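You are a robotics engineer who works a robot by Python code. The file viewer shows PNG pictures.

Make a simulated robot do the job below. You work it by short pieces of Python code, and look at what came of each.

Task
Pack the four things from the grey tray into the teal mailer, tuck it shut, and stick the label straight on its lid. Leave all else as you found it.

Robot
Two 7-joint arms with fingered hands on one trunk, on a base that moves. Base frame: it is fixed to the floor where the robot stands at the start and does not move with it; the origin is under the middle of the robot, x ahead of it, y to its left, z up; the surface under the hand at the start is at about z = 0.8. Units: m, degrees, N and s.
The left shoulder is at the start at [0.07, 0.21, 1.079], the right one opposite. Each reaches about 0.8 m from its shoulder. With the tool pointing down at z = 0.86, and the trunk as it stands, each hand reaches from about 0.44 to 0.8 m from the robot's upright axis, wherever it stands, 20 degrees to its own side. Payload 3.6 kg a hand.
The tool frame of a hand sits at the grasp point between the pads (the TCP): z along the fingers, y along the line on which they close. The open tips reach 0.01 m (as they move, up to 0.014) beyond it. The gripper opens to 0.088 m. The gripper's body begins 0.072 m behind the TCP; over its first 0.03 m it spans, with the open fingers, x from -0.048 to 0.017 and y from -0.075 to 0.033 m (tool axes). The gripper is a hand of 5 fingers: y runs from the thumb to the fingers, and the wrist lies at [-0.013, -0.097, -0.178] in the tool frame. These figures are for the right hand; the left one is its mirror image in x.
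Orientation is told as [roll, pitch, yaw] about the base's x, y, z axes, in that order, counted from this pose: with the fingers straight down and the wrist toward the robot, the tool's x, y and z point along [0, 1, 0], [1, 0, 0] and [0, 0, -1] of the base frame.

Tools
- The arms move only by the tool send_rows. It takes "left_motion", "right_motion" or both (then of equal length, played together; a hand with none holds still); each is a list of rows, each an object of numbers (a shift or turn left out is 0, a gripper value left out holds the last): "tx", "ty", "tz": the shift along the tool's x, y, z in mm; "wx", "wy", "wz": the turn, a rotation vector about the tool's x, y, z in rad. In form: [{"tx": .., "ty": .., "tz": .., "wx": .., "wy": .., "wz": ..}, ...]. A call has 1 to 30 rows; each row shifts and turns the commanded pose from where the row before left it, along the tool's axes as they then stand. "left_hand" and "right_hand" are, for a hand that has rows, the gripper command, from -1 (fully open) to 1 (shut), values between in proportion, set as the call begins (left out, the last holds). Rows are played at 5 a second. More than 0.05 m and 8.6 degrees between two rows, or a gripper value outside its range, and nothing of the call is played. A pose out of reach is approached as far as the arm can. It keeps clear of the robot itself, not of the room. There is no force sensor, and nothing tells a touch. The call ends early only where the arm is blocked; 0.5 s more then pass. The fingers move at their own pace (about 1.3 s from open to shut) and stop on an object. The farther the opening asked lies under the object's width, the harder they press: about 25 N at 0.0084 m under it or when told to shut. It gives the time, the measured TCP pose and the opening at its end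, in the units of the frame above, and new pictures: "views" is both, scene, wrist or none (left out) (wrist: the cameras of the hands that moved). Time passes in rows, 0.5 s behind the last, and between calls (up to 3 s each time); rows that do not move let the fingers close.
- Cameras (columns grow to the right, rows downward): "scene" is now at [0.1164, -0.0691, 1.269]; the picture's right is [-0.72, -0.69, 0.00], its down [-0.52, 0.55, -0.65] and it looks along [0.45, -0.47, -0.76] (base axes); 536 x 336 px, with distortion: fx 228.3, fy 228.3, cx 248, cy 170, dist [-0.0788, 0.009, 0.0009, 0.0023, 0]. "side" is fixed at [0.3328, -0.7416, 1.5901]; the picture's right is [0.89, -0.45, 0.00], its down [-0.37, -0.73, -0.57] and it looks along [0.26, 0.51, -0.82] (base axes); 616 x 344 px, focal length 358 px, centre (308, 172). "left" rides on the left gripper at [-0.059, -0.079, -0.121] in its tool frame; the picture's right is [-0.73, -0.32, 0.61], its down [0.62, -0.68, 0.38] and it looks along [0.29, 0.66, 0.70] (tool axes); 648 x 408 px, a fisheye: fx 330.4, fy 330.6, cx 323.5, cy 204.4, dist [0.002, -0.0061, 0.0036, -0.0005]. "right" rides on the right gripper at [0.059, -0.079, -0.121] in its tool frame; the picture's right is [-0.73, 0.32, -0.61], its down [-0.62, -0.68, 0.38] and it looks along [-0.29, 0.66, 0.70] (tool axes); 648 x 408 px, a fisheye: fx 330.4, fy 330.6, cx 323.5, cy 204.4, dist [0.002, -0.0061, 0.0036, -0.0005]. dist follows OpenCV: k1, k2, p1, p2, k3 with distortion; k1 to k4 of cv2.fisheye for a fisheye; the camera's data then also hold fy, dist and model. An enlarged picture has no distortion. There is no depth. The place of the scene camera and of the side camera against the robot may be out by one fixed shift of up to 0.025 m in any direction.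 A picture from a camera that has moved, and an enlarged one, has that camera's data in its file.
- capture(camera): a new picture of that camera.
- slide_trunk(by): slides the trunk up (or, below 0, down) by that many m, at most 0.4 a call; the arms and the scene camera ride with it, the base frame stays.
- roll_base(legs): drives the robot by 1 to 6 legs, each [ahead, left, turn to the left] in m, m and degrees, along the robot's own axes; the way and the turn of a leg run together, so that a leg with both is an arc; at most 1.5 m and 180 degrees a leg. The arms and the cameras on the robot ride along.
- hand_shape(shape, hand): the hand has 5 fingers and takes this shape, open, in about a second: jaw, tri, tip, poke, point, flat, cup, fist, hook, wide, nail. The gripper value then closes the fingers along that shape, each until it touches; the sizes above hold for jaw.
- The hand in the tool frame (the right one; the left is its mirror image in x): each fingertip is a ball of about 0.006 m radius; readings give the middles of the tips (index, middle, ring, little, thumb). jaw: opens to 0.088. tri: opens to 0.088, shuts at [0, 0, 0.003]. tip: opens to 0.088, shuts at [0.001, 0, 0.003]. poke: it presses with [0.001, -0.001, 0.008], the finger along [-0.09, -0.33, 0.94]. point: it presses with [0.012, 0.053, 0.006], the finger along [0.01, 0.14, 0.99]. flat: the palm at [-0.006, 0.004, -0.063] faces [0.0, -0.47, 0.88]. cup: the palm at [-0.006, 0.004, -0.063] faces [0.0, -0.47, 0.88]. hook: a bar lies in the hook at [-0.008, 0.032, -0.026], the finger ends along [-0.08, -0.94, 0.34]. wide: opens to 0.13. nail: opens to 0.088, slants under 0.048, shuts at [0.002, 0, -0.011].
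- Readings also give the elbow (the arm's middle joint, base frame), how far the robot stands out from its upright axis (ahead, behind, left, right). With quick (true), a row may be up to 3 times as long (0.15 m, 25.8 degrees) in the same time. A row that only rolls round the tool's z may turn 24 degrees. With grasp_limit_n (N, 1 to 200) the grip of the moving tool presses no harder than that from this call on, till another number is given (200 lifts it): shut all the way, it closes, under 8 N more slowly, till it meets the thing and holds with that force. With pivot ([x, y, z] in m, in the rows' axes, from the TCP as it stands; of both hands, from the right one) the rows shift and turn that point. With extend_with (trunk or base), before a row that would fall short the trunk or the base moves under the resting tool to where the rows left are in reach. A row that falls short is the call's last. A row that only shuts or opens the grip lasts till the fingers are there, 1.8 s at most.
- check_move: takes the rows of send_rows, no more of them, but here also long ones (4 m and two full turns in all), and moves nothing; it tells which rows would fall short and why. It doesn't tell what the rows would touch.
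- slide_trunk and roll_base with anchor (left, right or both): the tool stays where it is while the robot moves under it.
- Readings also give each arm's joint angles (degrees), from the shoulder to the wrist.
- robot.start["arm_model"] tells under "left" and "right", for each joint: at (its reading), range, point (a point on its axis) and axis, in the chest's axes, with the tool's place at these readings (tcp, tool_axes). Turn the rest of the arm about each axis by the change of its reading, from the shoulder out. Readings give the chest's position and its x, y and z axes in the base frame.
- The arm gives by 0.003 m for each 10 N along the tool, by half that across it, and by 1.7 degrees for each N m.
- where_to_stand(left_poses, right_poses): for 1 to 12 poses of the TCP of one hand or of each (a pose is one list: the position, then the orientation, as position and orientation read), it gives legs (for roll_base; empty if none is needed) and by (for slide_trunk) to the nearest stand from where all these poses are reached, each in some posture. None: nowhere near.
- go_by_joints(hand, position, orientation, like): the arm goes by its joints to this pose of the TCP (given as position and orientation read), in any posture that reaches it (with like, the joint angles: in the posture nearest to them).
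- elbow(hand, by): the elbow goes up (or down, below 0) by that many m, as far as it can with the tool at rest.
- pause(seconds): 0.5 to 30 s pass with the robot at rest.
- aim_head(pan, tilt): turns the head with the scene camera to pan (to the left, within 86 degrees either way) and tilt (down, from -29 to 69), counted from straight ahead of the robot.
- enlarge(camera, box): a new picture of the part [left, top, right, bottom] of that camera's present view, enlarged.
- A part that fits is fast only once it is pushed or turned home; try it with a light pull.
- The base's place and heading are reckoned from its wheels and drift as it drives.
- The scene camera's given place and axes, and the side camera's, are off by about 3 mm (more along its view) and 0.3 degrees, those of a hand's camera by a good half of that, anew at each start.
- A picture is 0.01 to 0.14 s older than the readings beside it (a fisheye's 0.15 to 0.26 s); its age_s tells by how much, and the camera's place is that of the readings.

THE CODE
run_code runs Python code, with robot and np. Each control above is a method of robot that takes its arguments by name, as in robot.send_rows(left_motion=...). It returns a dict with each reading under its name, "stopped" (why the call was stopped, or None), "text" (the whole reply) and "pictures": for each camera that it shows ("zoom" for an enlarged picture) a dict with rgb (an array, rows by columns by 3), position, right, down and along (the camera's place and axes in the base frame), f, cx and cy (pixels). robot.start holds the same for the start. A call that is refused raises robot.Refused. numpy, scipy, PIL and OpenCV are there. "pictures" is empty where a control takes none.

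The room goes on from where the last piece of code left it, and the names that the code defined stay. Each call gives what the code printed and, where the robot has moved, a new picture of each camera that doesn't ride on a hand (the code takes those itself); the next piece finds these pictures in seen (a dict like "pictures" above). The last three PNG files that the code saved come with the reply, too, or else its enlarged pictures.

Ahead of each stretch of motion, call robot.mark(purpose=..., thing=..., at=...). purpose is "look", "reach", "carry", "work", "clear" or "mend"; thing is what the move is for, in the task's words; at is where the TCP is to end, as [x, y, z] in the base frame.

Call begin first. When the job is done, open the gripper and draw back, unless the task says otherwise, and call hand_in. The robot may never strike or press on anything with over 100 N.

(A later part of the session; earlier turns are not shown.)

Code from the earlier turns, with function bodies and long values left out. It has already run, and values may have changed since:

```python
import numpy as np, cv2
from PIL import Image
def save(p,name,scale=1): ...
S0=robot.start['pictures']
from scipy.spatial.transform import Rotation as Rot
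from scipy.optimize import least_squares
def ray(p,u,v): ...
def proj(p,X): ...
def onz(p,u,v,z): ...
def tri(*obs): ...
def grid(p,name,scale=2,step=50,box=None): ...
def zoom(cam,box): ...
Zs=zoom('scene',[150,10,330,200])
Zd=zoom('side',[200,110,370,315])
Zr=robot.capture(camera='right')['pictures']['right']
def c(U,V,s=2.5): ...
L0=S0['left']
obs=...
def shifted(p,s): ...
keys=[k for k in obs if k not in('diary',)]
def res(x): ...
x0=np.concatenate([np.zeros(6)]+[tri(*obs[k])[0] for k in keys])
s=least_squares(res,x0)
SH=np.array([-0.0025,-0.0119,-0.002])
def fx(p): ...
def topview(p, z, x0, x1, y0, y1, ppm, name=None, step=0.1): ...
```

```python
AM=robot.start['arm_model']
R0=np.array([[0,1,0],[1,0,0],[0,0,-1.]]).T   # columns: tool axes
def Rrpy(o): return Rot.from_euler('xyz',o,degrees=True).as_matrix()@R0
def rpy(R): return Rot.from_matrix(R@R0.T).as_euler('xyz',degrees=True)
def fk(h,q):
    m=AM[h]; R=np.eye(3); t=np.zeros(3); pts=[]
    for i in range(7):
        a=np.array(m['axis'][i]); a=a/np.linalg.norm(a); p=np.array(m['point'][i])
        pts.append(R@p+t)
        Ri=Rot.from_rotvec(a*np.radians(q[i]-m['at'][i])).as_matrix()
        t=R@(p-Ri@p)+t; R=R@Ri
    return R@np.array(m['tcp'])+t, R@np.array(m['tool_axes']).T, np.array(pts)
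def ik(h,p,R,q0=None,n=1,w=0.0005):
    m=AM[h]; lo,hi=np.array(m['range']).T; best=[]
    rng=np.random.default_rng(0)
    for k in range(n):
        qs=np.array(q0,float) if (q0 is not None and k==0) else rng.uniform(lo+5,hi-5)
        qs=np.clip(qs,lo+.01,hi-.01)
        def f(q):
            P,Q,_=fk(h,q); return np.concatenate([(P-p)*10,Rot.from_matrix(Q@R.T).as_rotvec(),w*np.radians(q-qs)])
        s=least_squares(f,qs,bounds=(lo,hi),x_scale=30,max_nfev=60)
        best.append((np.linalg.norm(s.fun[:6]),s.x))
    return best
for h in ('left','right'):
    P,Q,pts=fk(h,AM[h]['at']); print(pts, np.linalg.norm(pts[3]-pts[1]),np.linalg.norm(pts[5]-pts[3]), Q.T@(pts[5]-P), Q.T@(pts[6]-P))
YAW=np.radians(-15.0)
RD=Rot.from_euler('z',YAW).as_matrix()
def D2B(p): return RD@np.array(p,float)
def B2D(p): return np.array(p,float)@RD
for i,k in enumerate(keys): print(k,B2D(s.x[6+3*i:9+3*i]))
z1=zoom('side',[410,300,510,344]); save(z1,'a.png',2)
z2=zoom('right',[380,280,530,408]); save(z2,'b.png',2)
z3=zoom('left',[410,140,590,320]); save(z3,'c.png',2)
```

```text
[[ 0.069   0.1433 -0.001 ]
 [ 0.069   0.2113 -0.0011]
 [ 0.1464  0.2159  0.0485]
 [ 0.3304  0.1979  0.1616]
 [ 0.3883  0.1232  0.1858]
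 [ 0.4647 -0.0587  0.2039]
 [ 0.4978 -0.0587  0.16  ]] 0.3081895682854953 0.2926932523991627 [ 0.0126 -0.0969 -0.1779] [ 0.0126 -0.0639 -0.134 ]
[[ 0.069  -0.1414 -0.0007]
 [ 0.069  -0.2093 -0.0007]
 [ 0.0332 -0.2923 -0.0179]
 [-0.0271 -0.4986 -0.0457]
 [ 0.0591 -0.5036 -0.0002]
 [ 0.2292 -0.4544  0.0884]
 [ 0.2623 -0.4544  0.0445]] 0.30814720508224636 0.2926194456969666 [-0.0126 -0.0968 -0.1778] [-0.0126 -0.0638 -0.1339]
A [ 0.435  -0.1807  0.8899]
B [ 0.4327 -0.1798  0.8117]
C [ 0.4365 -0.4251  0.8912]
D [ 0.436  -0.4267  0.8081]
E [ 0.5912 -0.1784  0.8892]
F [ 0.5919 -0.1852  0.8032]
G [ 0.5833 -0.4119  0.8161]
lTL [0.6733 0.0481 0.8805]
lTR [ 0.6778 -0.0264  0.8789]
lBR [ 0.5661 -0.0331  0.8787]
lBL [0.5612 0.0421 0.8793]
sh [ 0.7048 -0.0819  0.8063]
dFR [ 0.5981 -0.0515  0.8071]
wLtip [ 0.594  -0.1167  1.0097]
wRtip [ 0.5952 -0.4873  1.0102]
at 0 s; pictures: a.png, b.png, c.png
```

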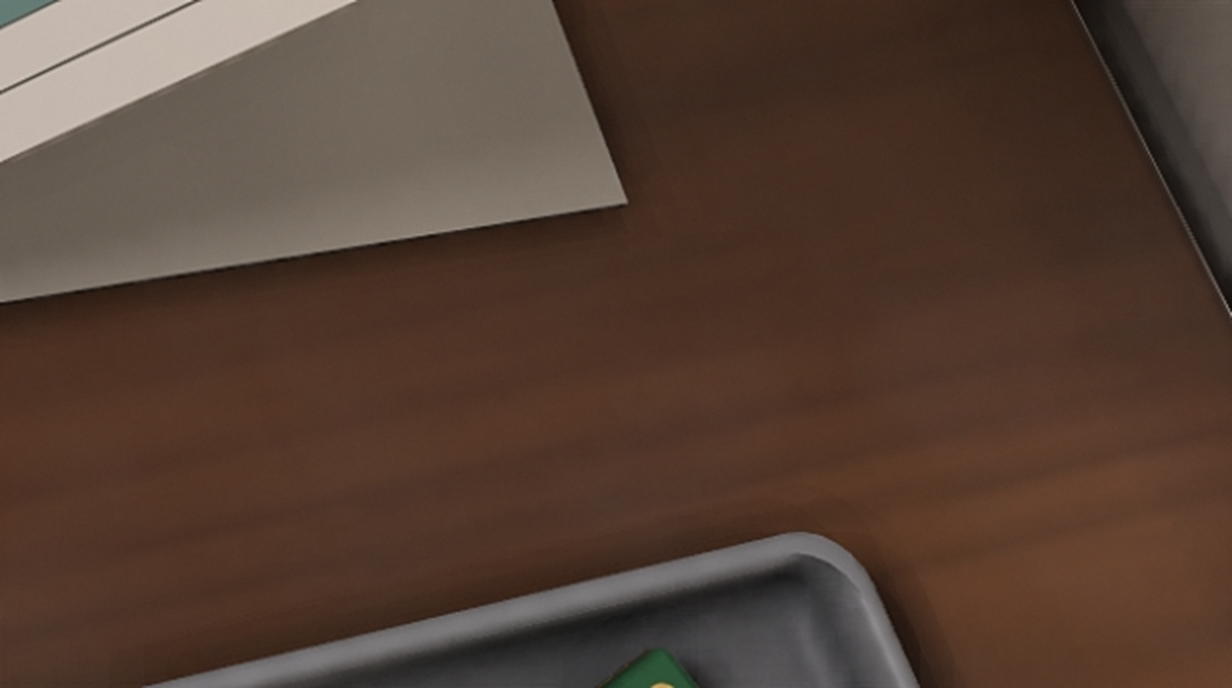

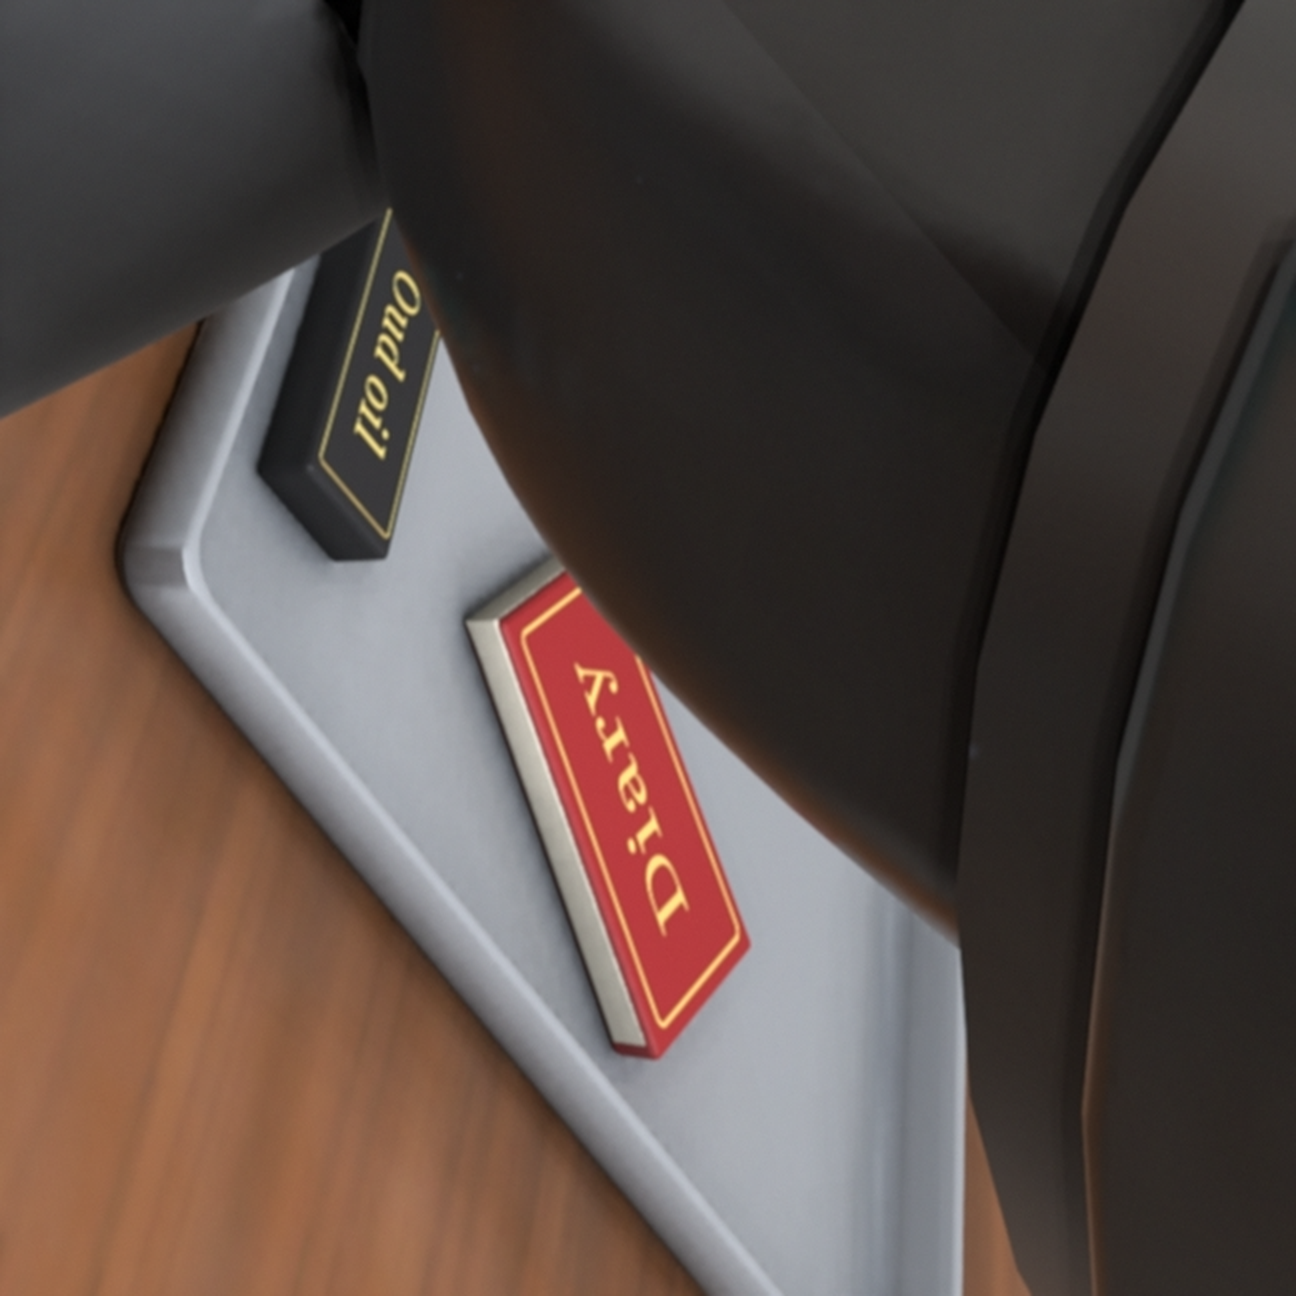

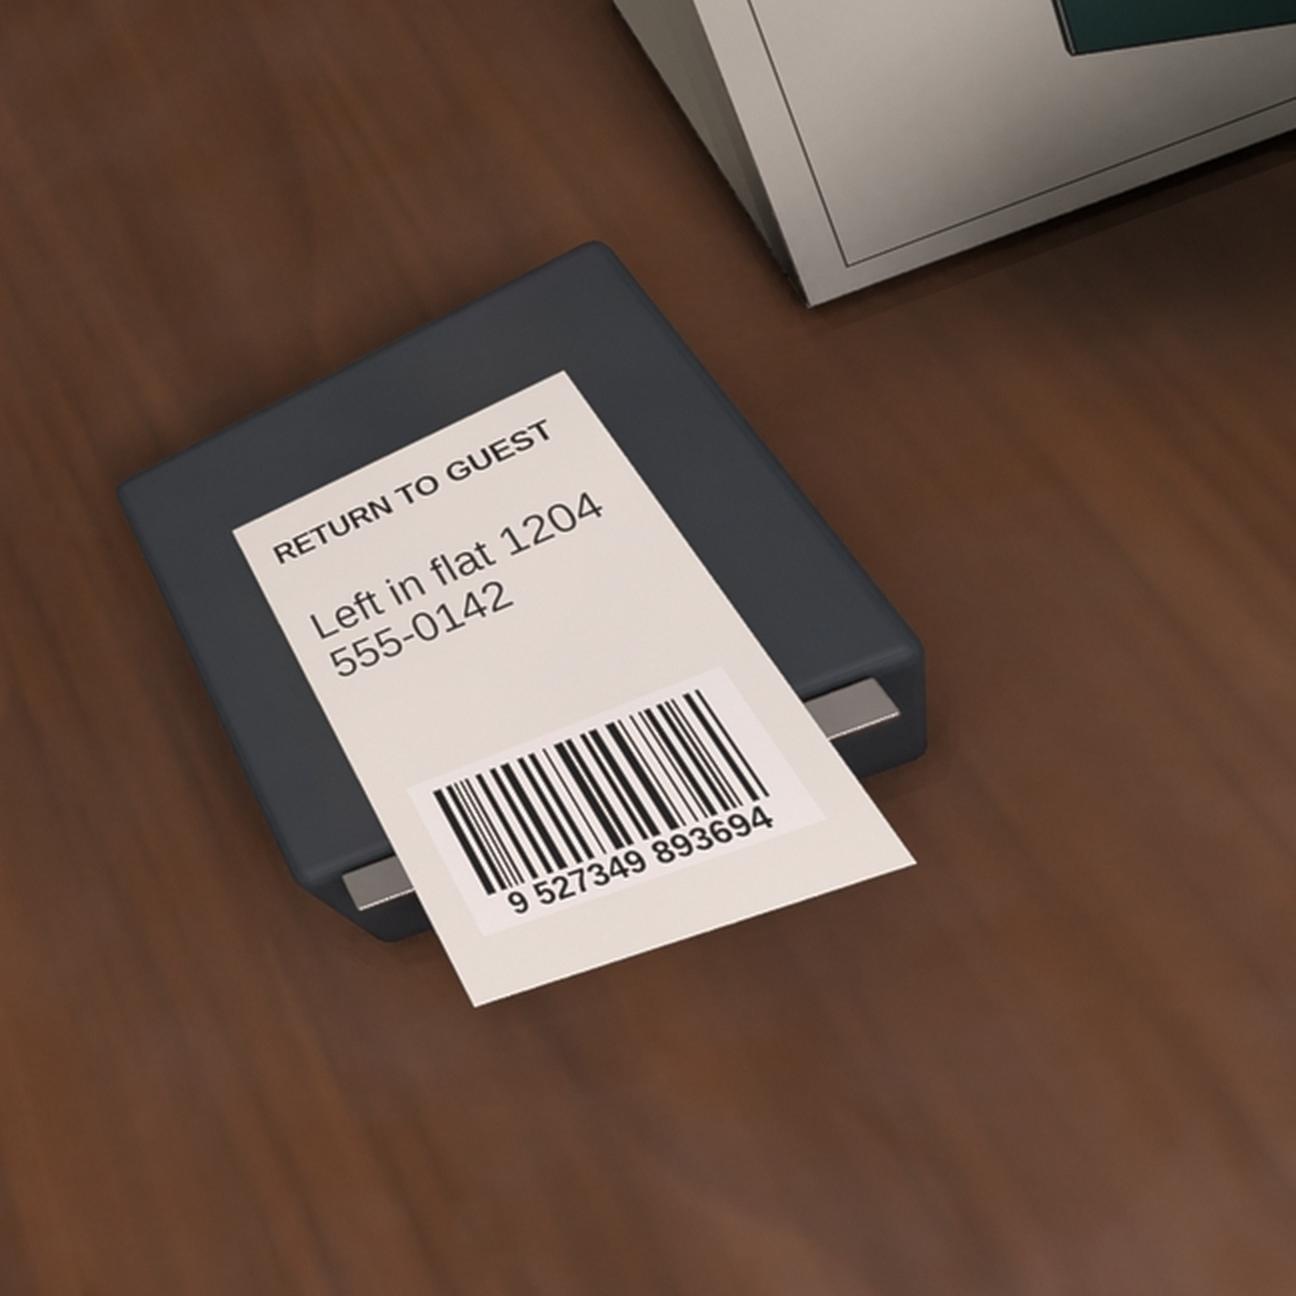

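```python
def Rd(roll=0,pitch=0,yaw=0): return Rrpy([roll,pitch,yaw])   # in desk frame
def margin(h,q):
    lo,hi=np.array(AM[h]['range']).T; return np.minimum(q-lo,hi-q).min()
def best_ik(h,pD,R,stand,zc,n=6,head=0):
    Rh=Rot.from_euler('z',head,degrees=True).as_matrix()
    p=Rh.T@(np.array(pD)-np.array([stand[0],stand[1],zc]))
    q0=[20,30,20,80,60,-40,30] if h=='right' else [20,30,-20,80,-60,-40,-30]
    sol=ik(h,p,Rh.T@R,q0,n)
    ok=[(margin(h,q),q) for e,q in sol if e<0.01]
    if not ok: return None
    return max(ok,key=lambda a:a[0])
for zc in (1.08,1.15,1.22):
  for st in ((0.08,-0.36),(0.14,-0.36)):
    print(zc,st)
    for nm,p,y in (('oud',(0.65,-0.62,0.82),90),('diary',(0.66,-0.73,0.82),-35),('green0',(0.81,-0.63,0.82),0),('green60',(0.81,-0.63,0.82),60),('4th',(0.8,-0.8,0.82),0),('box',(0.52,-0.3,0.82),0),('boxhi',(0.52,-0.3,0.96),0),('boxhi90',(0.52,-0.3,0.96),90)):
        b=best_ik('right',p,Rd(0,0,y),st,zc,4)
        print('   ',nm,None if b is None else (round(b[0]),b[1].round()))
print(B2D(onz(fx(S0['scene']),323,186,0)),B2D(onz(fx(S0['scene']),350,208,0)))
z1=zoom('scene',[280,140,440,260]); save(z1,'a.png',2)
z1=zoom('side',[0,0,260,344]); save(z1,'b.png',2)
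```

```text
1.08 (0.08, -0.36)
    oud (14, array([ 102.,   40., -133.,   63.,  -22.,   62.,   84.]))
    diary (8, array([ 113.,   52., -139.,   95.,   59.,  -53.,   93.]))
    green0 (16, array([ 61.,  17., -23.,  45.,  26., -65.,   4.]))
    green60 None
    4th None
    box (17, array([ 113.,   -2., -126.,  112.,   61.,  -64.,  125.]))
    boxhi (2, array([ 162.,  -21., -142.,  113.,  121.,  -23.,   96.]))
    boxhi90 (20, array([ 117.,   22., -112.,  101.,  -50.,   41.,  152.]))
1.08 (0.14, -0.36)
    oud (14, array([ 108.,   52., -133.,   84.,  -32.,   55.,   91.]))
    diary (5, array([118., -17., 142., 110., -48., -25., -89.]))
    green0 (6, array([106., -17., 137.,  73., -79., -35., -70.]))
    green60 (5, array([  92.,    2.,  126.,   34.,  -84.,  -76., -101.]))
    4th (23, array([ 97.,   4., 124.,  55., -79., -49., -73.]))
    box (10, array([ 126.,  -13., -131.,  121.,   65.,  -56.,  143.]))
    boxhi (0, array([ 170.,  -20., -134.,  122.,  116.,  -24.,  107.]))
    boxhi90 (7, array([ 122.,   24., -113.,  115.,  -57.,   34.,  165.]))
1.15 (0.08, -0.36)
    oud (0, array([  97.,   32., -147.,   56.,   -3.,   58.,   69.]))
    diary (9, array([ 102.,   49., -138.,   90.,   52.,  -48.,  101.]))
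    green0 (27, array([ 60.,  14., -24.,  34.,  27., -54.,   1.]))
    green60 None
    4th None
    box (9, array([  95.,    2., -123.,  106.,   47.,  -72.,  121.]))
    boxhi (9, array([ 142.,  -14., -137.,  114.,   84.,  -38.,  124.]))
    boxhi90 (13, array([ 124.,   11., -134.,  102.,  -19.,   23.,  124.]))
1.15 (0.14, -0.36)
    oud (0, array([ 100.,   -8.,  138.,   78.,  -95.,  -81., -155.]))
    diary (9, array([ 104.,   59., -138.,  105.,   42.,  -55.,  106.]))
    green0 (14, array([ 43.,  22., -21.,  67.,  25., -67.,  10.]))
    green60 (9, array([  78.,   19., -125.,   11.,  -14.,   63.,   94.]))
    4th (21, array([ 87.,   7., 126.,  47., -73., -44., -74.]))
    box (9, array([ 103.,   -7., -130.,  116.,   50.,  -72.,  138.]))
    boxhi (5, array([ 151.,  -18., -132.,  124.,   83.,  -37.,  136.]))
    boxhi90 (17, array([ 125.,   15., -130.,  116.,  -45.,   16.,  152.]))
1.22 (0.08, -0.36)
    oud (0, array([  84.,    4.,  147.,   42., -103.,  -75., -137.]))
    diary (12, array([  90.,   45., -135.,   81.,   45.,  -43.,  107.]))
    green0 None
    green60 None
    4th None
    box (12, array([  86.,   -1., -129.,   98.,   40.,  -69.,  124.]))
    boxhi (17, array([ 113.,   -2., -126.,  112.,   61.,  -64.,  124.]))
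    boxhi90 (5, array([ 118.,    5., -142.,  100.,    5.,   15.,   98.]))
1.22 (0.14, -0.36)
    oud (3, array([  89.,   -6.,  137.,   69.,  -89.,  -78., -155.]))
    diary (15, array([  89.,   56., -132.,   96.,   34.,  -51.,  112.]))
    green0 (26, array([ 41.,  18., -20.,  56.,  23., -55.,   7.]))
    green60 None
    4th (27, array([ 51.,  27.,  -8.,  29.,  40., -47., -27.]))
    box (5, array([  86.,   -5., -131.,  107.,   39.,  -76.,  135.]))
    boxhi (10, array([ 126.,  -13., -131.,  121.,   65.,  -56.,  143.]))
    boxhi90 (5, array([ 122.,    5., -142.,  114.,   19.,    5.,   87.]))
[ 0.6708 -0.986   0.    ] [ 0.4449 -1.0134  0.    ]
at 0 s; pictures: a.png, b.png
```

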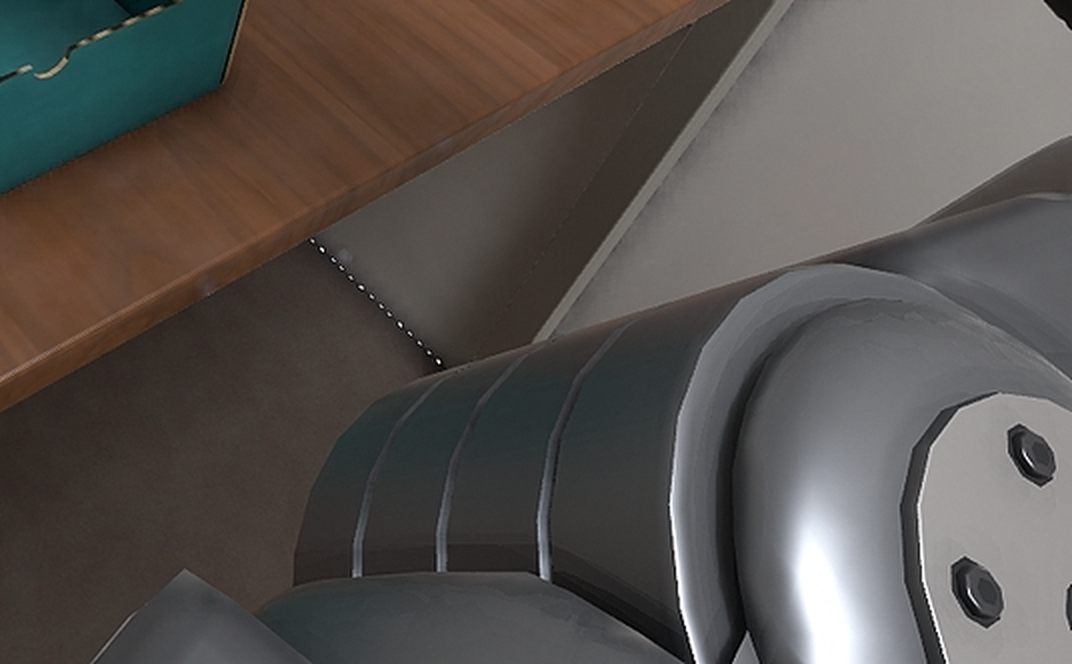

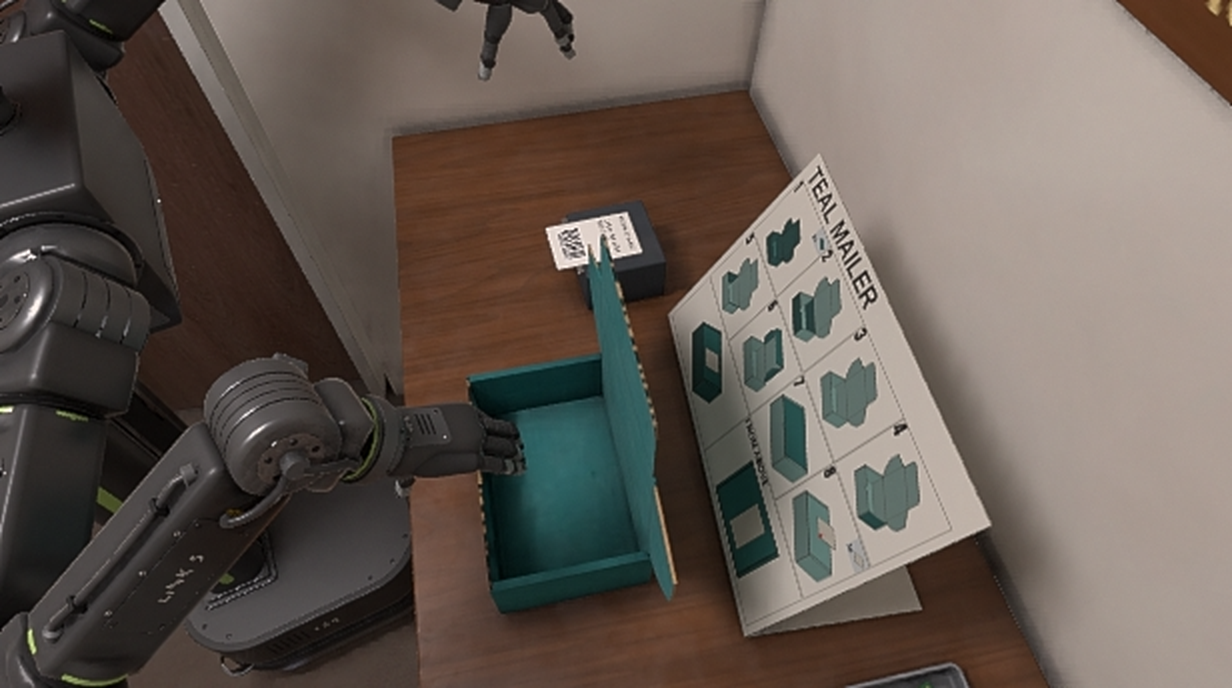

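```python
robot.mark(purpose='reach',thing='things in the grey tray',at=[0.329,-0.444,1.109])
st=robot.slide_trunk(by=0.12); print(st['text'])
z1=zoom('scene',[230,70,380,170]); save(z1,'a.png',2)
Zr=robot.capture(camera='right')['pictures']['right']; save(Zr,'b.png',2)
```

```text
t: 2.1
left_position: [0.5652, -0.0736, 1.2248]
left_orientation: [0.2, 0.2, -0.1]
left_width: 0.0875
left_shape: jaw
left_fingertips: [[-0.005, 0.0494, 0.0022], [0.0089, 0.0503, 0.0031], [0.0229, 0.0504, -0.0003], [0.0364, 0.0471, -0.0158], [0.0002, -0.0498, 0.0013]]
left_joint angles: [122.6, 2.9, -98.2, 71.0, 88.6, -80.7, 68.5]
left_elbow: [0.3317, 0.197, 1.362]
right_position: [0.3292, -0.4436, 1.11]
right_orientation: [0.1, 0.1, 0.0]
right_width: 0.0875
right_shape: jaw
right_fingertips: [[0.0048, 0.0491, 0.0021], [-0.009, 0.0499, 0.0028], [-0.0231, 0.0499, 0.0004], [-0.0354, 0.0481, -0.0166], [0.0001, -0.0501, 0.0009]]
right_joint angles: [-64.2, 64.4, 91.9, 129.9, 88.5, -80.7, 14.6]
right_elbow: [-0.0274, -0.5018, 1.1539]
trunk travel left (down, up): [-0.735, 0.205]
robot x, y, heading: [0.0005, -0.0009, -0.2]
stands out: [0.628, 0.267, 0.269, 0.558]
chest position: [0.0009, -0.0007, 1.2002]
chest axes: [[1.0, 0.0, -0.001], [0.0, 1.0, 0.001], [0.001, -0.001, 1.0]]
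head pan, tilt: [-46.2, 49.1]
at 2 s; pictures: scene, side, a.png, b.png
```

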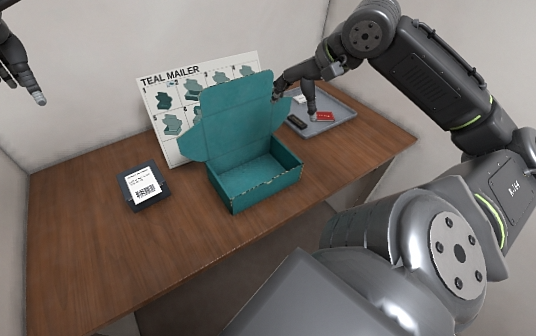

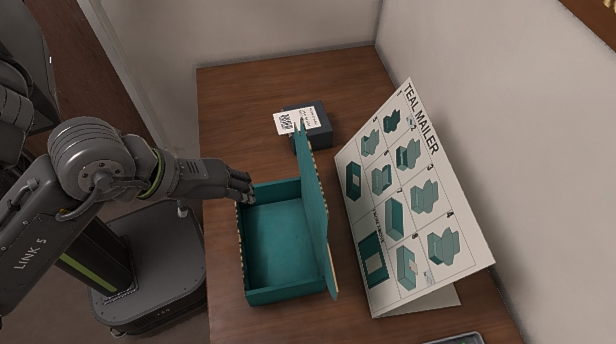

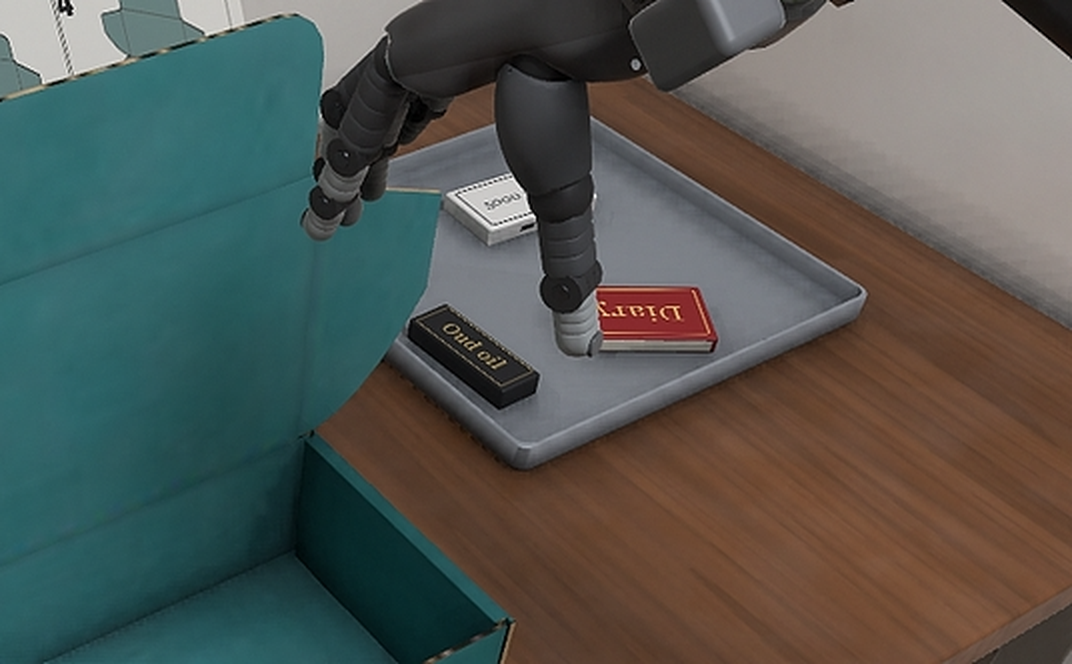

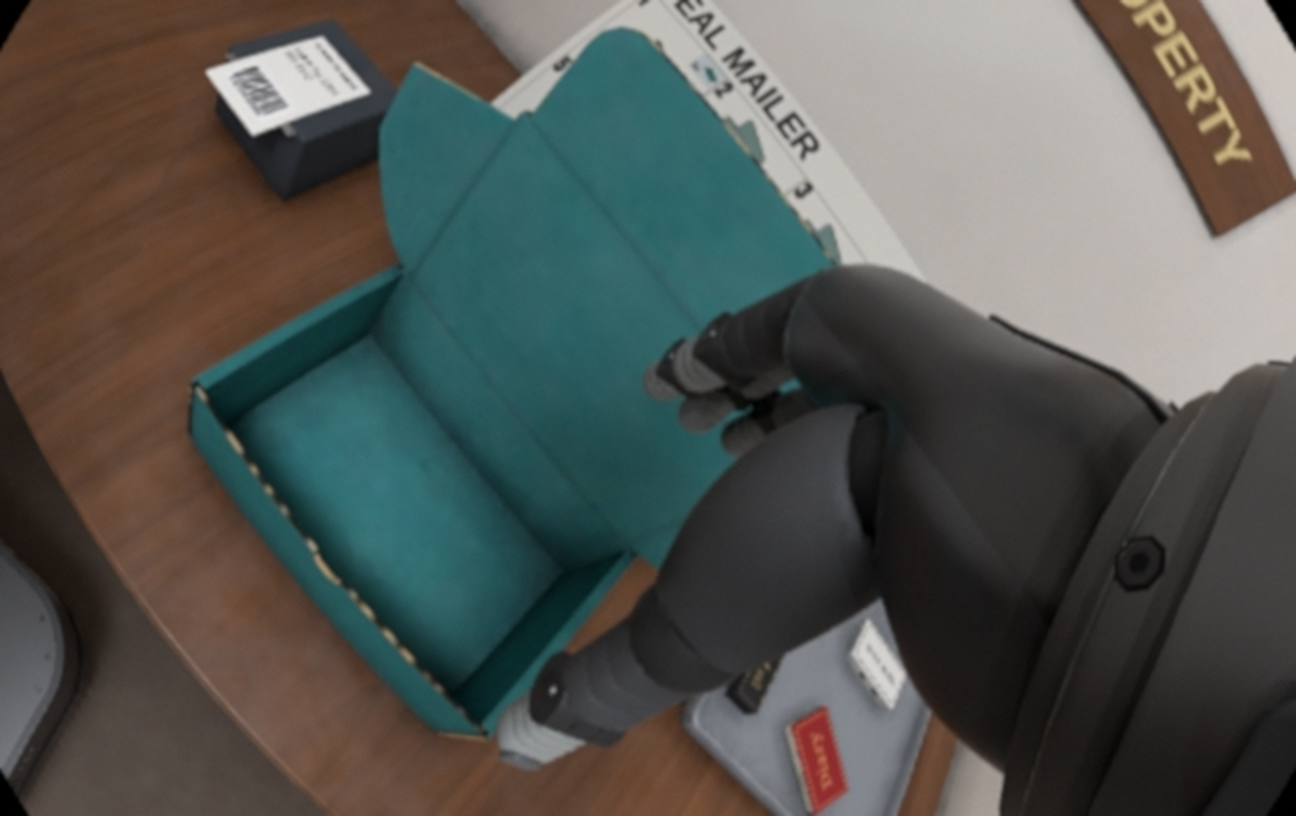

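```python
T1=fx(z1)
for nm,uv in (('bank',(520,200)),('oud',(475,345)),('diary',(645,312)),('trayFL',(524,448)),('trayFR',(866,292))):
    print(nm,B2D(onz(T1,*c(*uv,2),0.825)))
Ps=fx(zoom('scene',[165,60,315,220])); Pd=fx(zoom('side',[225,110,345,310])); Pr=zoom('right',[80,0,440,390])
save(Ps,'a.png',3);save(Pd,'b.png',3);save(Pr,'c.png',2)
print(Ps['rgb'].shape,Pd['rgb'].shape,Pr['rgb'].shape)
```

```text
bank [ 0.7838 -0.7427  0.825 ]
oud [ 0.67   -0.6089  0.825 ]
diary [ 0.6402 -0.7251  0.825 ]
trayFL [ 0.5782 -0.5704  0.825 ]
trayFR [ 0.5814 -0.8645  0.825 ]
(332, 536, 3) (344, 616, 3) (648, 648, 3)
at 2 s; pictures: a.png, b.png, c.png
```

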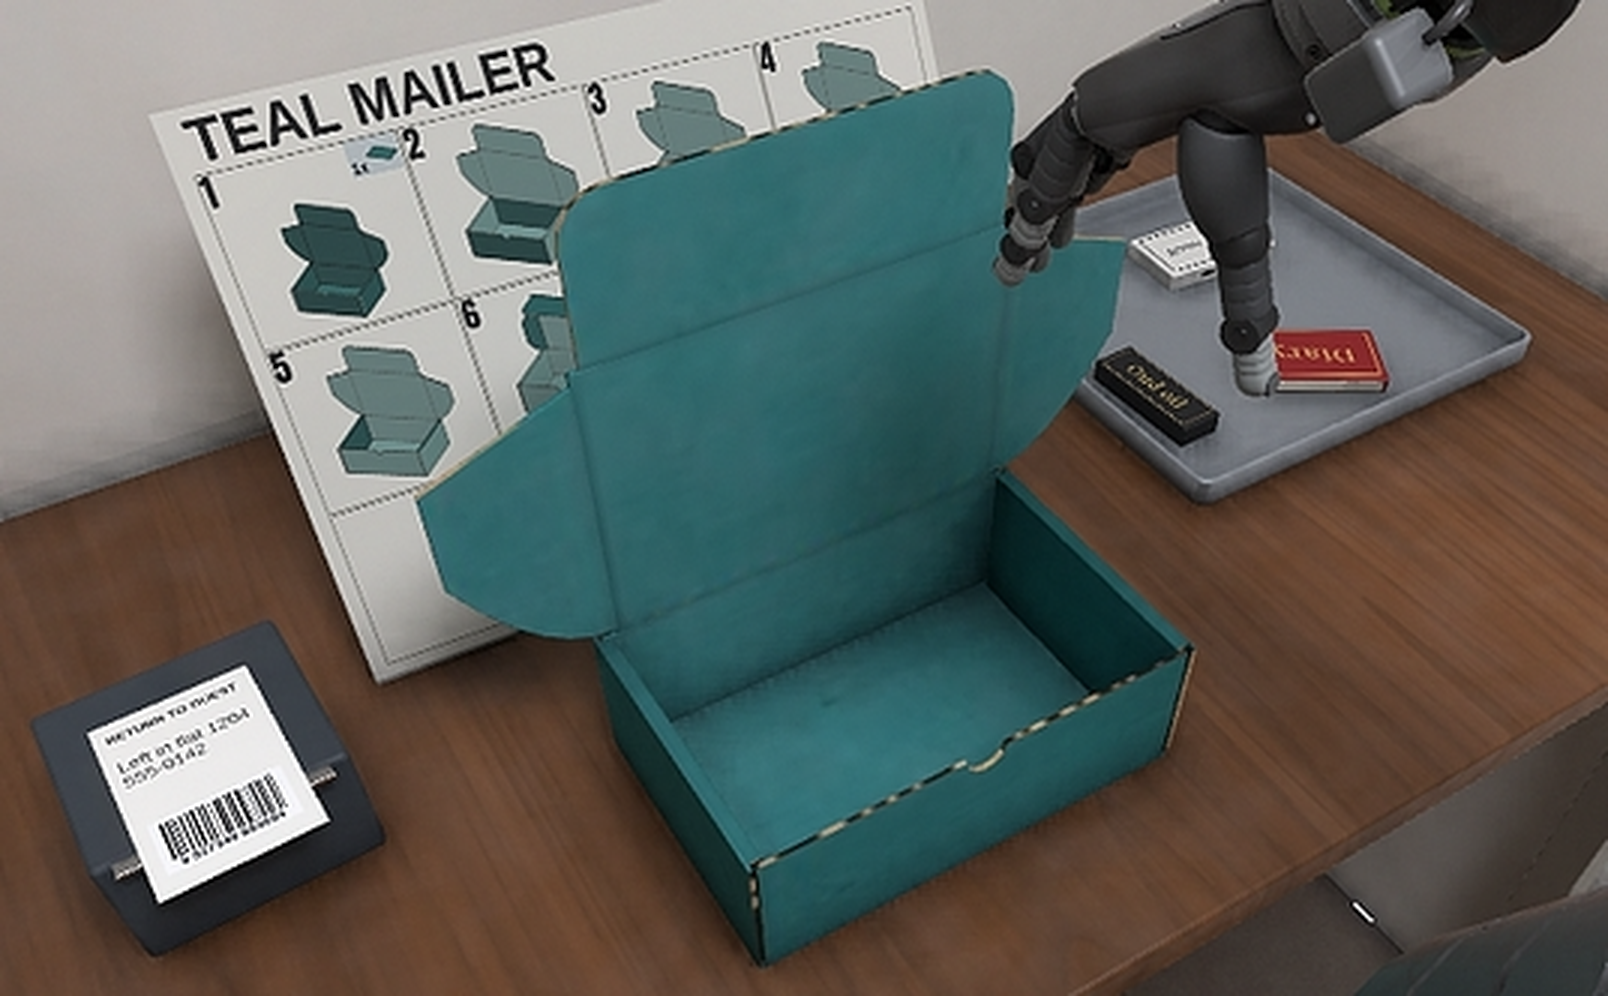

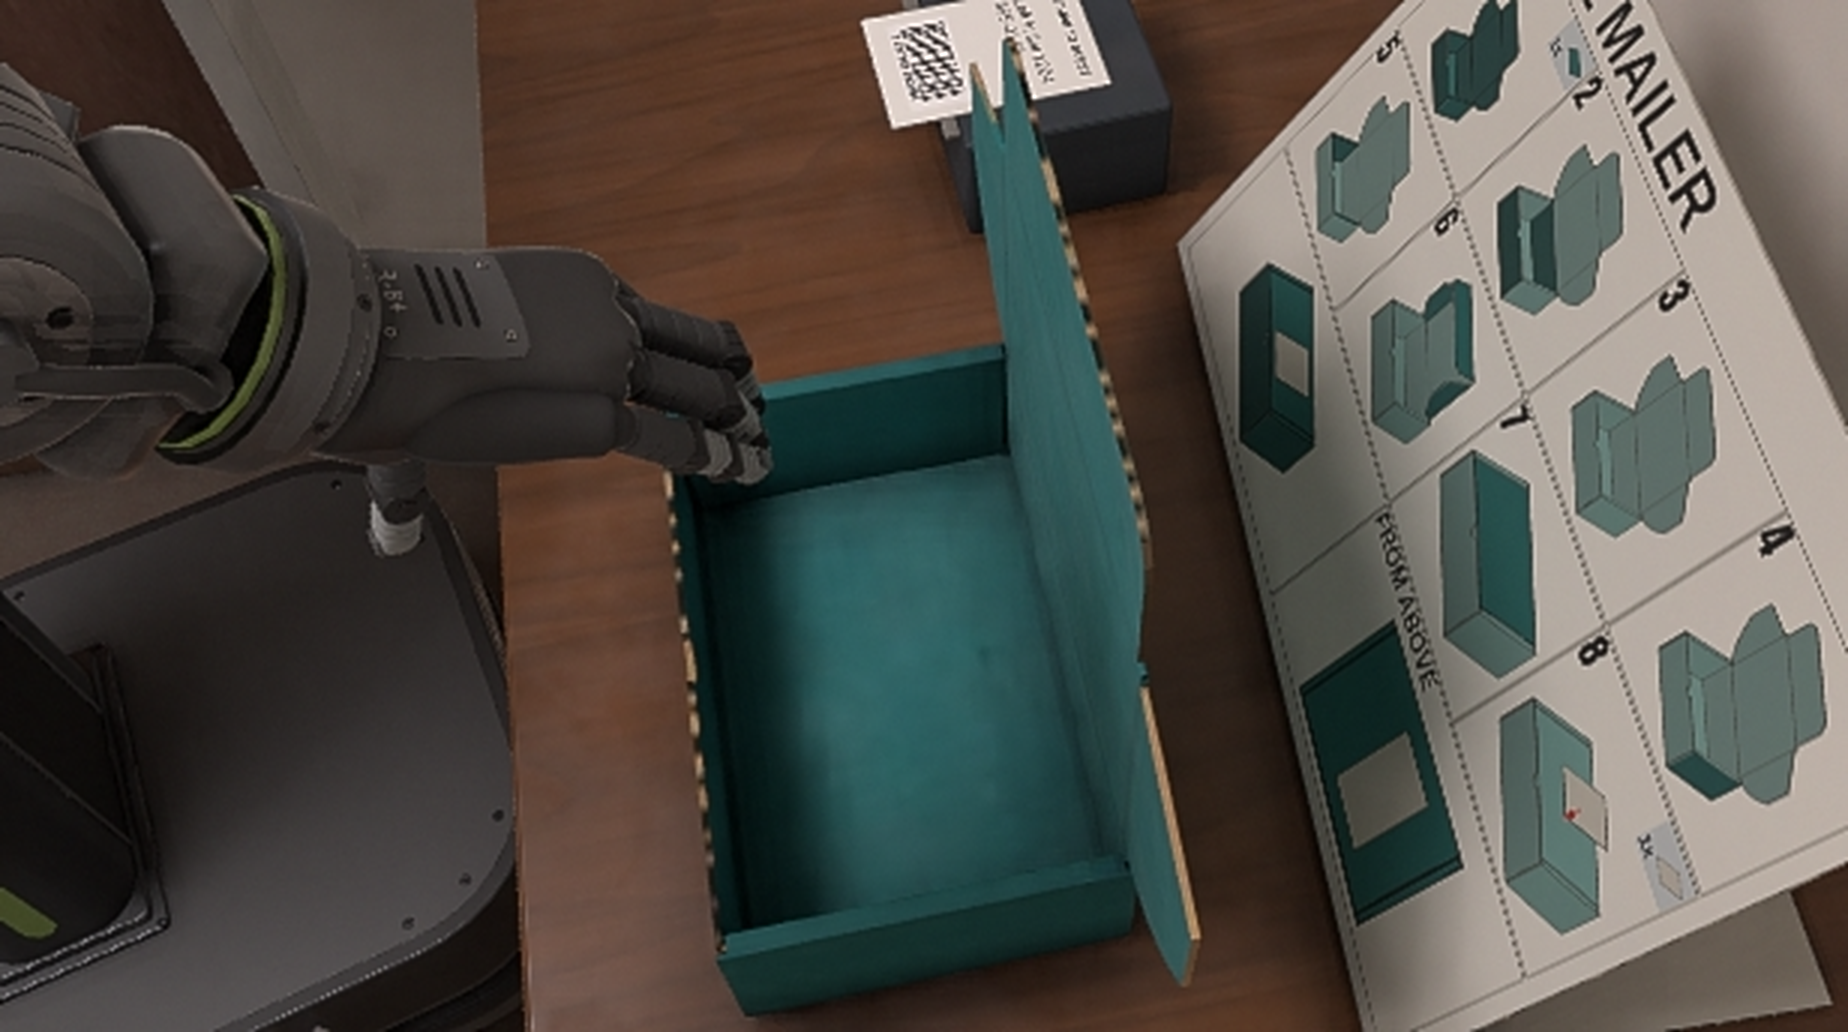

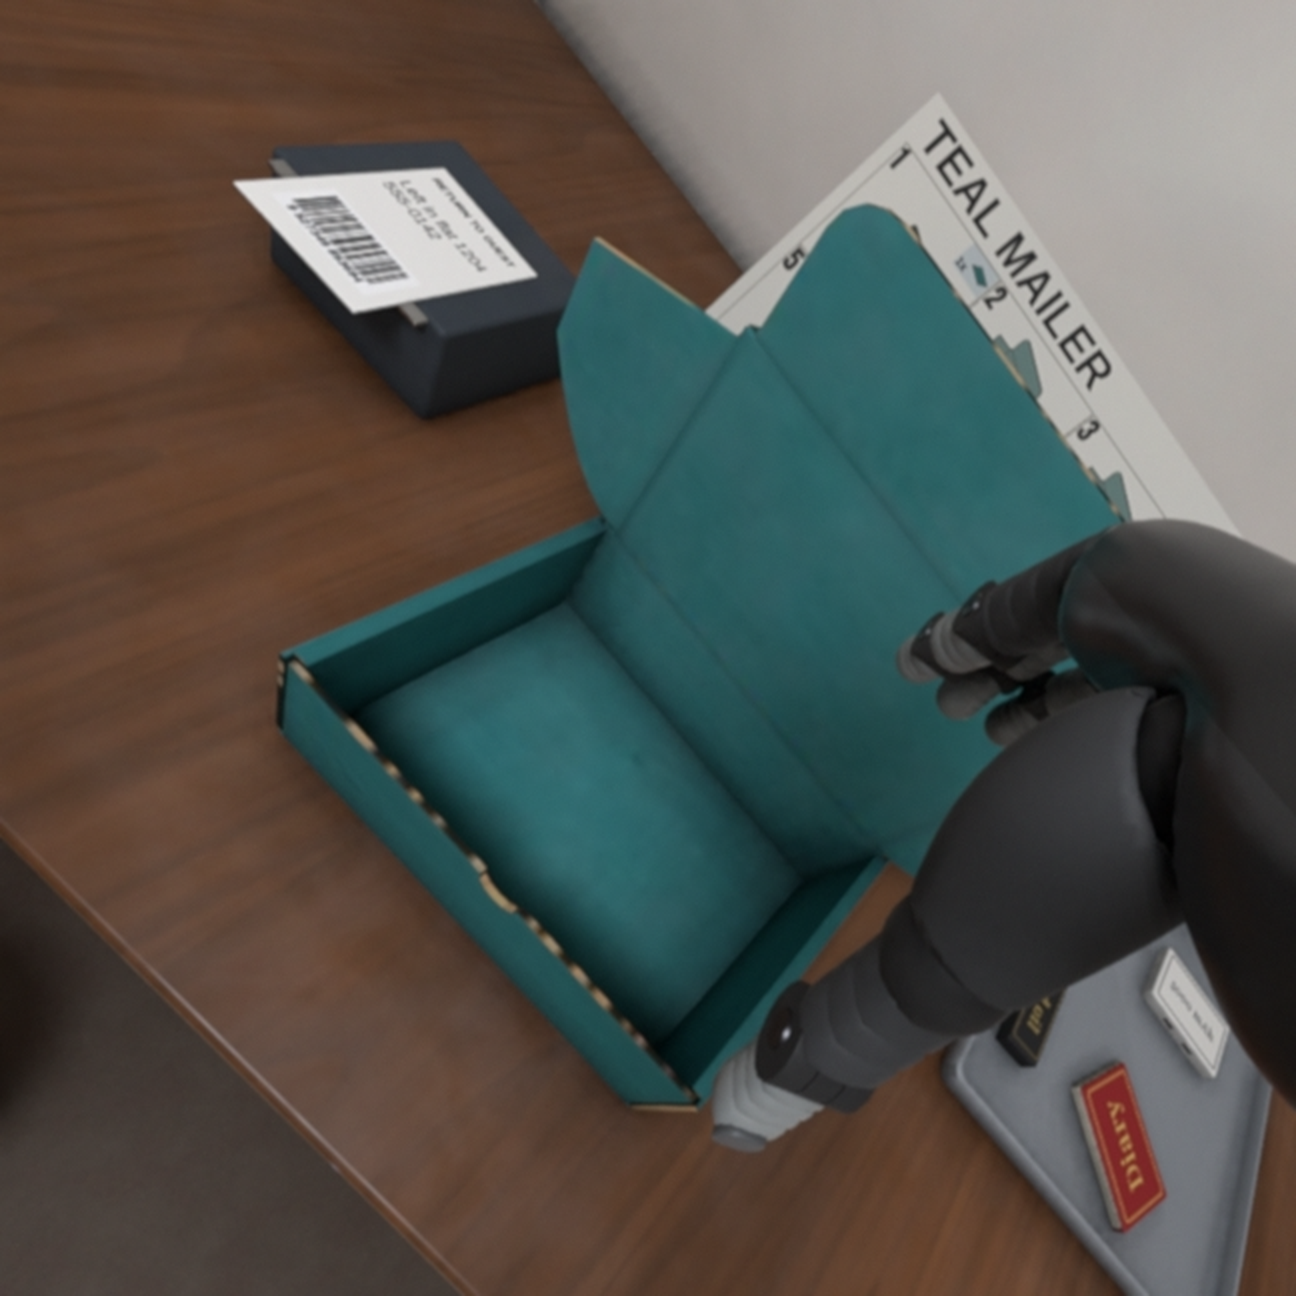

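```python
def S(u,v): return (Ps,*c(u,v,3))
def Dd(u,v): return (Pd,*c(u,v,3))
def Rr(u,v): return (Pr,*c(u,v,2))
ob={
'A':[S(750,866),Rr(279,655)],
'B':[S(762,966),Rr(279,728)],
'C':[S(1196,648),Dd(716,958),Rr(701,1107)],
'D':[S(1170,750),Dd(746,1016),Rr(629,1107)],
'E':[S(594,643),Dd(1000,344),Rr(600,516)],
'Ei':[S(612,637),Dd(1003,358),Rr(607,531)],
'Hi':[S(997,475),Dd(1120,857),Rr(874,856)],
'F':[Dd(1006,453),Rr(567,603)],
'G':[S(986,582),Rr(805,877)],
'lidTL':[S(568,373),Rr(750,326)],
'wLtip':[S(417,497),Dd(974,63),Rr(595,238)],
'wLmid':[S(446,590),Rr(557,335)],
'wRtip':[S(1126,239),Dd(1197,938)],
'wRmid':[S(1112,336),Dd(1184,984)],
'lTL':[S(86,733),Rr(444,167)],
'lTR':[S(245,664),Dd(1112,83),Rr(537,276)],
'lBR':[S(331,821),Dd(891,128),Rr(354,313)],
'lBL':[S(159,903),Dd(862,20),Rr(233,181)],
'sh':[S(375,682),Dd(1178,243)],
'shTL':[S(149,115),Rr(939,92)],
'diaryc':[S(1385,331),Rr(1166,1186)],
'oudc':[S(1220,414),Rr(1036,1060)],
'bankc':[S(1168,275),Rr(1168,947)][:0]+[S(1130,239),Rr(1170,947)],
}
REF={}
for k,o in ob.items():
    X,e=tri(*o); REF[k]=B2D(X); print(k,B2D(X),e)
def onu(p,u,v,U):
    o,d=ray(p,u,v); o=B2D(o); d=B2D(d); return o+d*(U-o[0])/d[0]
for uv in ((568,373),(1005,222),(570,200),(600,182),(980,69),(1014,95),(570,391),(617,630),(997,470),(560,638),(500,623)):
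    print(uv,onu(Ps,*c(*uv,3),0.593))
print(B2D(onz(Pd,*c(1143,663,3),1.04)))
```

```text
A [ 0.4332 -0.1806  0.8919] [0.0021, 0.0021]
B [ 0.4343 -0.1808  0.8069] [0.0007, 0.0007]
C [ 0.4352 -0.4265  0.8907] [0.0005, 0.0005, 0.0009]
D [ 0.4348 -0.4266  0.8095] [0.0007, 0.001, 0.0011]
E [ 0.5915 -0.1778  0.8883] [0.0008, 0.0007, 0.0014]
Ei [ 0.5904 -0.1864  0.8882] [0.0006, 0.0015, 0.002]
Hi [ 0.5907 -0.4186  0.8876] [0.0021, 0.0002, 0.0021]
F [ 0.5899 -0.1893  0.8091] [0.0013, 0.0013]
G [ 0.5924 -0.417   0.8077] [0.001, 0.001]
lidTL [ 0.5943 -0.1907  1.0417] [0.0003, 0.0003]
wLtip [ 0.5934 -0.1165  1.0086] [0.0011, 0.0018, 0.0017]
wLmid [ 0.5919 -0.1176  0.954 ] [0.0017, 0.0017]
wRtip [ 0.5949 -0.4874  1.01  ] [0.0, 0.0]
wRmid [ 0.594  -0.4868  0.9538] [0.0009, 0.0009]
lTL [0.6716 0.0496 0.8789] [0.0002, 0.0002]
lTR [ 0.6782 -0.0255  0.8777] [0.0009, 0.0019, 0.0016]
lBR [ 0.5628 -0.0333  0.8784] [0.0007, 0.0021, 0.0015]
lBL [0.5592 0.0435 0.8781] [0.0012, 0.0024, 0.0016]
sh [ 0.7036 -0.0809  0.8079] [0.0012, 0.0012]
shTL [ 0.8516 -0.0908  1.0674] [0.0003, 0.0003]
diaryc [ 0.6509 -0.7904  0.8141] [0.0071, 0.0071]
oudc [ 0.6294 -0.6256  0.8228] [0.0015, 0.0015]
bankc [ 0.8239 -0.7093  0.8208] [0.0013, 0.0013]
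(568, 373) [ 0.593  -0.1902  1.043 ]
(1005, 222) [ 0.593  -0.4087  1.0443]
(570, 200) [ 0.593  -0.2035  1.116 ]
(600, 182) [ 0.593  -0.2162  1.1196]
(980, 69) [ 0.593  -0.3884  1.1205]
(1014, 95) [ 0.593  -0.4074  1.1047]
(570, 391) [ 0.593  -0.1896  1.0342]
(617, 630) [ 0.593  -0.1901  0.8896]
(997, 470) [ 0.593  -0.4184  0.8918]
(560, 638) [ 0.593  -0.1616  0.8997]
(500, 623) [ 0.593  -0.136   0.9241]
[ 0.5956 -0.4078  1.04  ]
at 2 s; pictures: none, as the robot has not moved
```

```python
def leg_to(u,v,head_deg,st):
    x,y,hd=st['robot x, y, heading']
    T=D2B([u,v,0])[:2]-np.array([x,y]); th=np.radians(head_deg-hd)
    a=-(np.radians(hd)+th/2); Rm=np.array([[np.cos(a),-np.sin(a)],[np.sin(a),np.cos(a)]])
    k=1 if abs(th)<1e-6 else (th/2)/np.sin(th/2)
    l=Rm@T*k
    return [float(l[0]),float(l[1]),float(np.degrees(th))]
leg=leg_to(0.125,-0.355,-15,st); print(leg)
robot.mark(purpose='reach',thing='things in the grey tray',at=[float(a) for a in D2B([0.454,-0.80,1.11])])
st=robot.roll_base(legs=[leg]); print(st['text'])
robot.mark(purpose='look',thing='grey tray and teal mailer',at=list(st['right_position']))
st=robot.aim_head(pan=-15,tilt=52)
print(B2D(list(st['robot x, y, heading'][:2])+[0]))
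```

```text
[0.07783804035375518, -0.3683399298565175, -14.800000000000002]
t: 5.1
left_position: [0.5561, -0.5903, 1.2256]
left_orientation: [0.2, 0.1, -14.6]
left_width: 0.0875
left_shape: jaw
left_fingertips: [[-0.005, 0.0494, 0.0022], [0.0089, 0.0503, 0.0031], [0.0229, 0.0504, -0.0003], [0.0364, 0.0471, -0.0158], [0.0002, -0.0498, 0.0013]]
left_joint angles: [122.7, 2.8, -98.1, 70.7, 88.7, -80.8, 68.4]
left_elbow: [0.3978, -0.2694, 1.3637]
right_position: [0.2342, -0.8873, 1.1093]
right_orientation: [0.2, 0.1, -14.5]
right_width: 0.0875
right_shape: jaw
right_fingertips: [[0.0048, 0.0491, 0.0021], [-0.009, 0.0499, 0.0028], [-0.0231, 0.0499, 0.0004], [-0.0354, 0.0481, -0.0166], [0.0001, -0.0501, 0.0009]]
right_joint angles: [-64.2, 64.4, 92.1, 129.9, 88.6, -80.8, 14.6]
right_elbow: [-0.1233, -0.8517, 1.1507]
trunk travel left (down, up): [-0.735, 0.205]
robot x, y, heading: [0.0275, -0.3796, -14.8]
stands out: [0.628, 0.267, 0.268, 0.559]
chest position: [0.0299, -0.3784, 1.2003]
chest axes: [[0.9678, -0.2518, -0.0011], [0.2518, 0.9678, 0.0017], [0.0006, -0.0019, 1.0]]
head pan, tilt: [-46.2, 49.1]
[ 0.1247 -0.3596  0.    ]
at 6 s; pictures: scene, side
```

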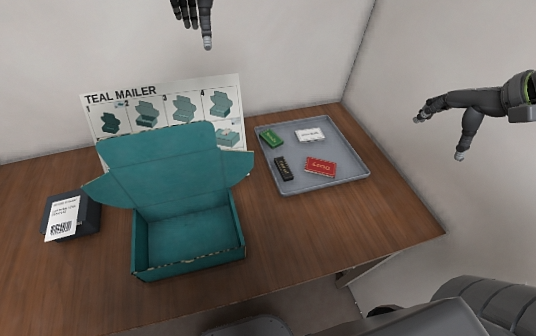

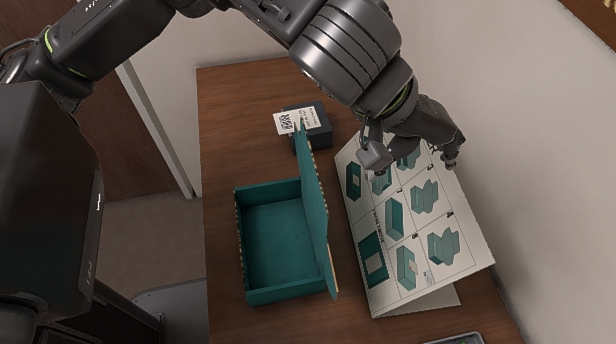

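```python
Pt=zoom('scene',[245,110,380,200]); save(Pt,'a.png',3)
Pb=zoom('scene',[35,110,275,290]); save(Pb,'b.png',3)
Zr=robot.capture(camera='right')['pictures']['right']; Zl=robot.capture(camera='left')['pictures']['left']
Image.fromarray(np.vstack([Zr['rgb'],Zl['rgb']])).resize((972,1224),Image.LANCZOS).save('c.png')
```

```text
at 6 s; pictures: a.png, b.png, c.png
```

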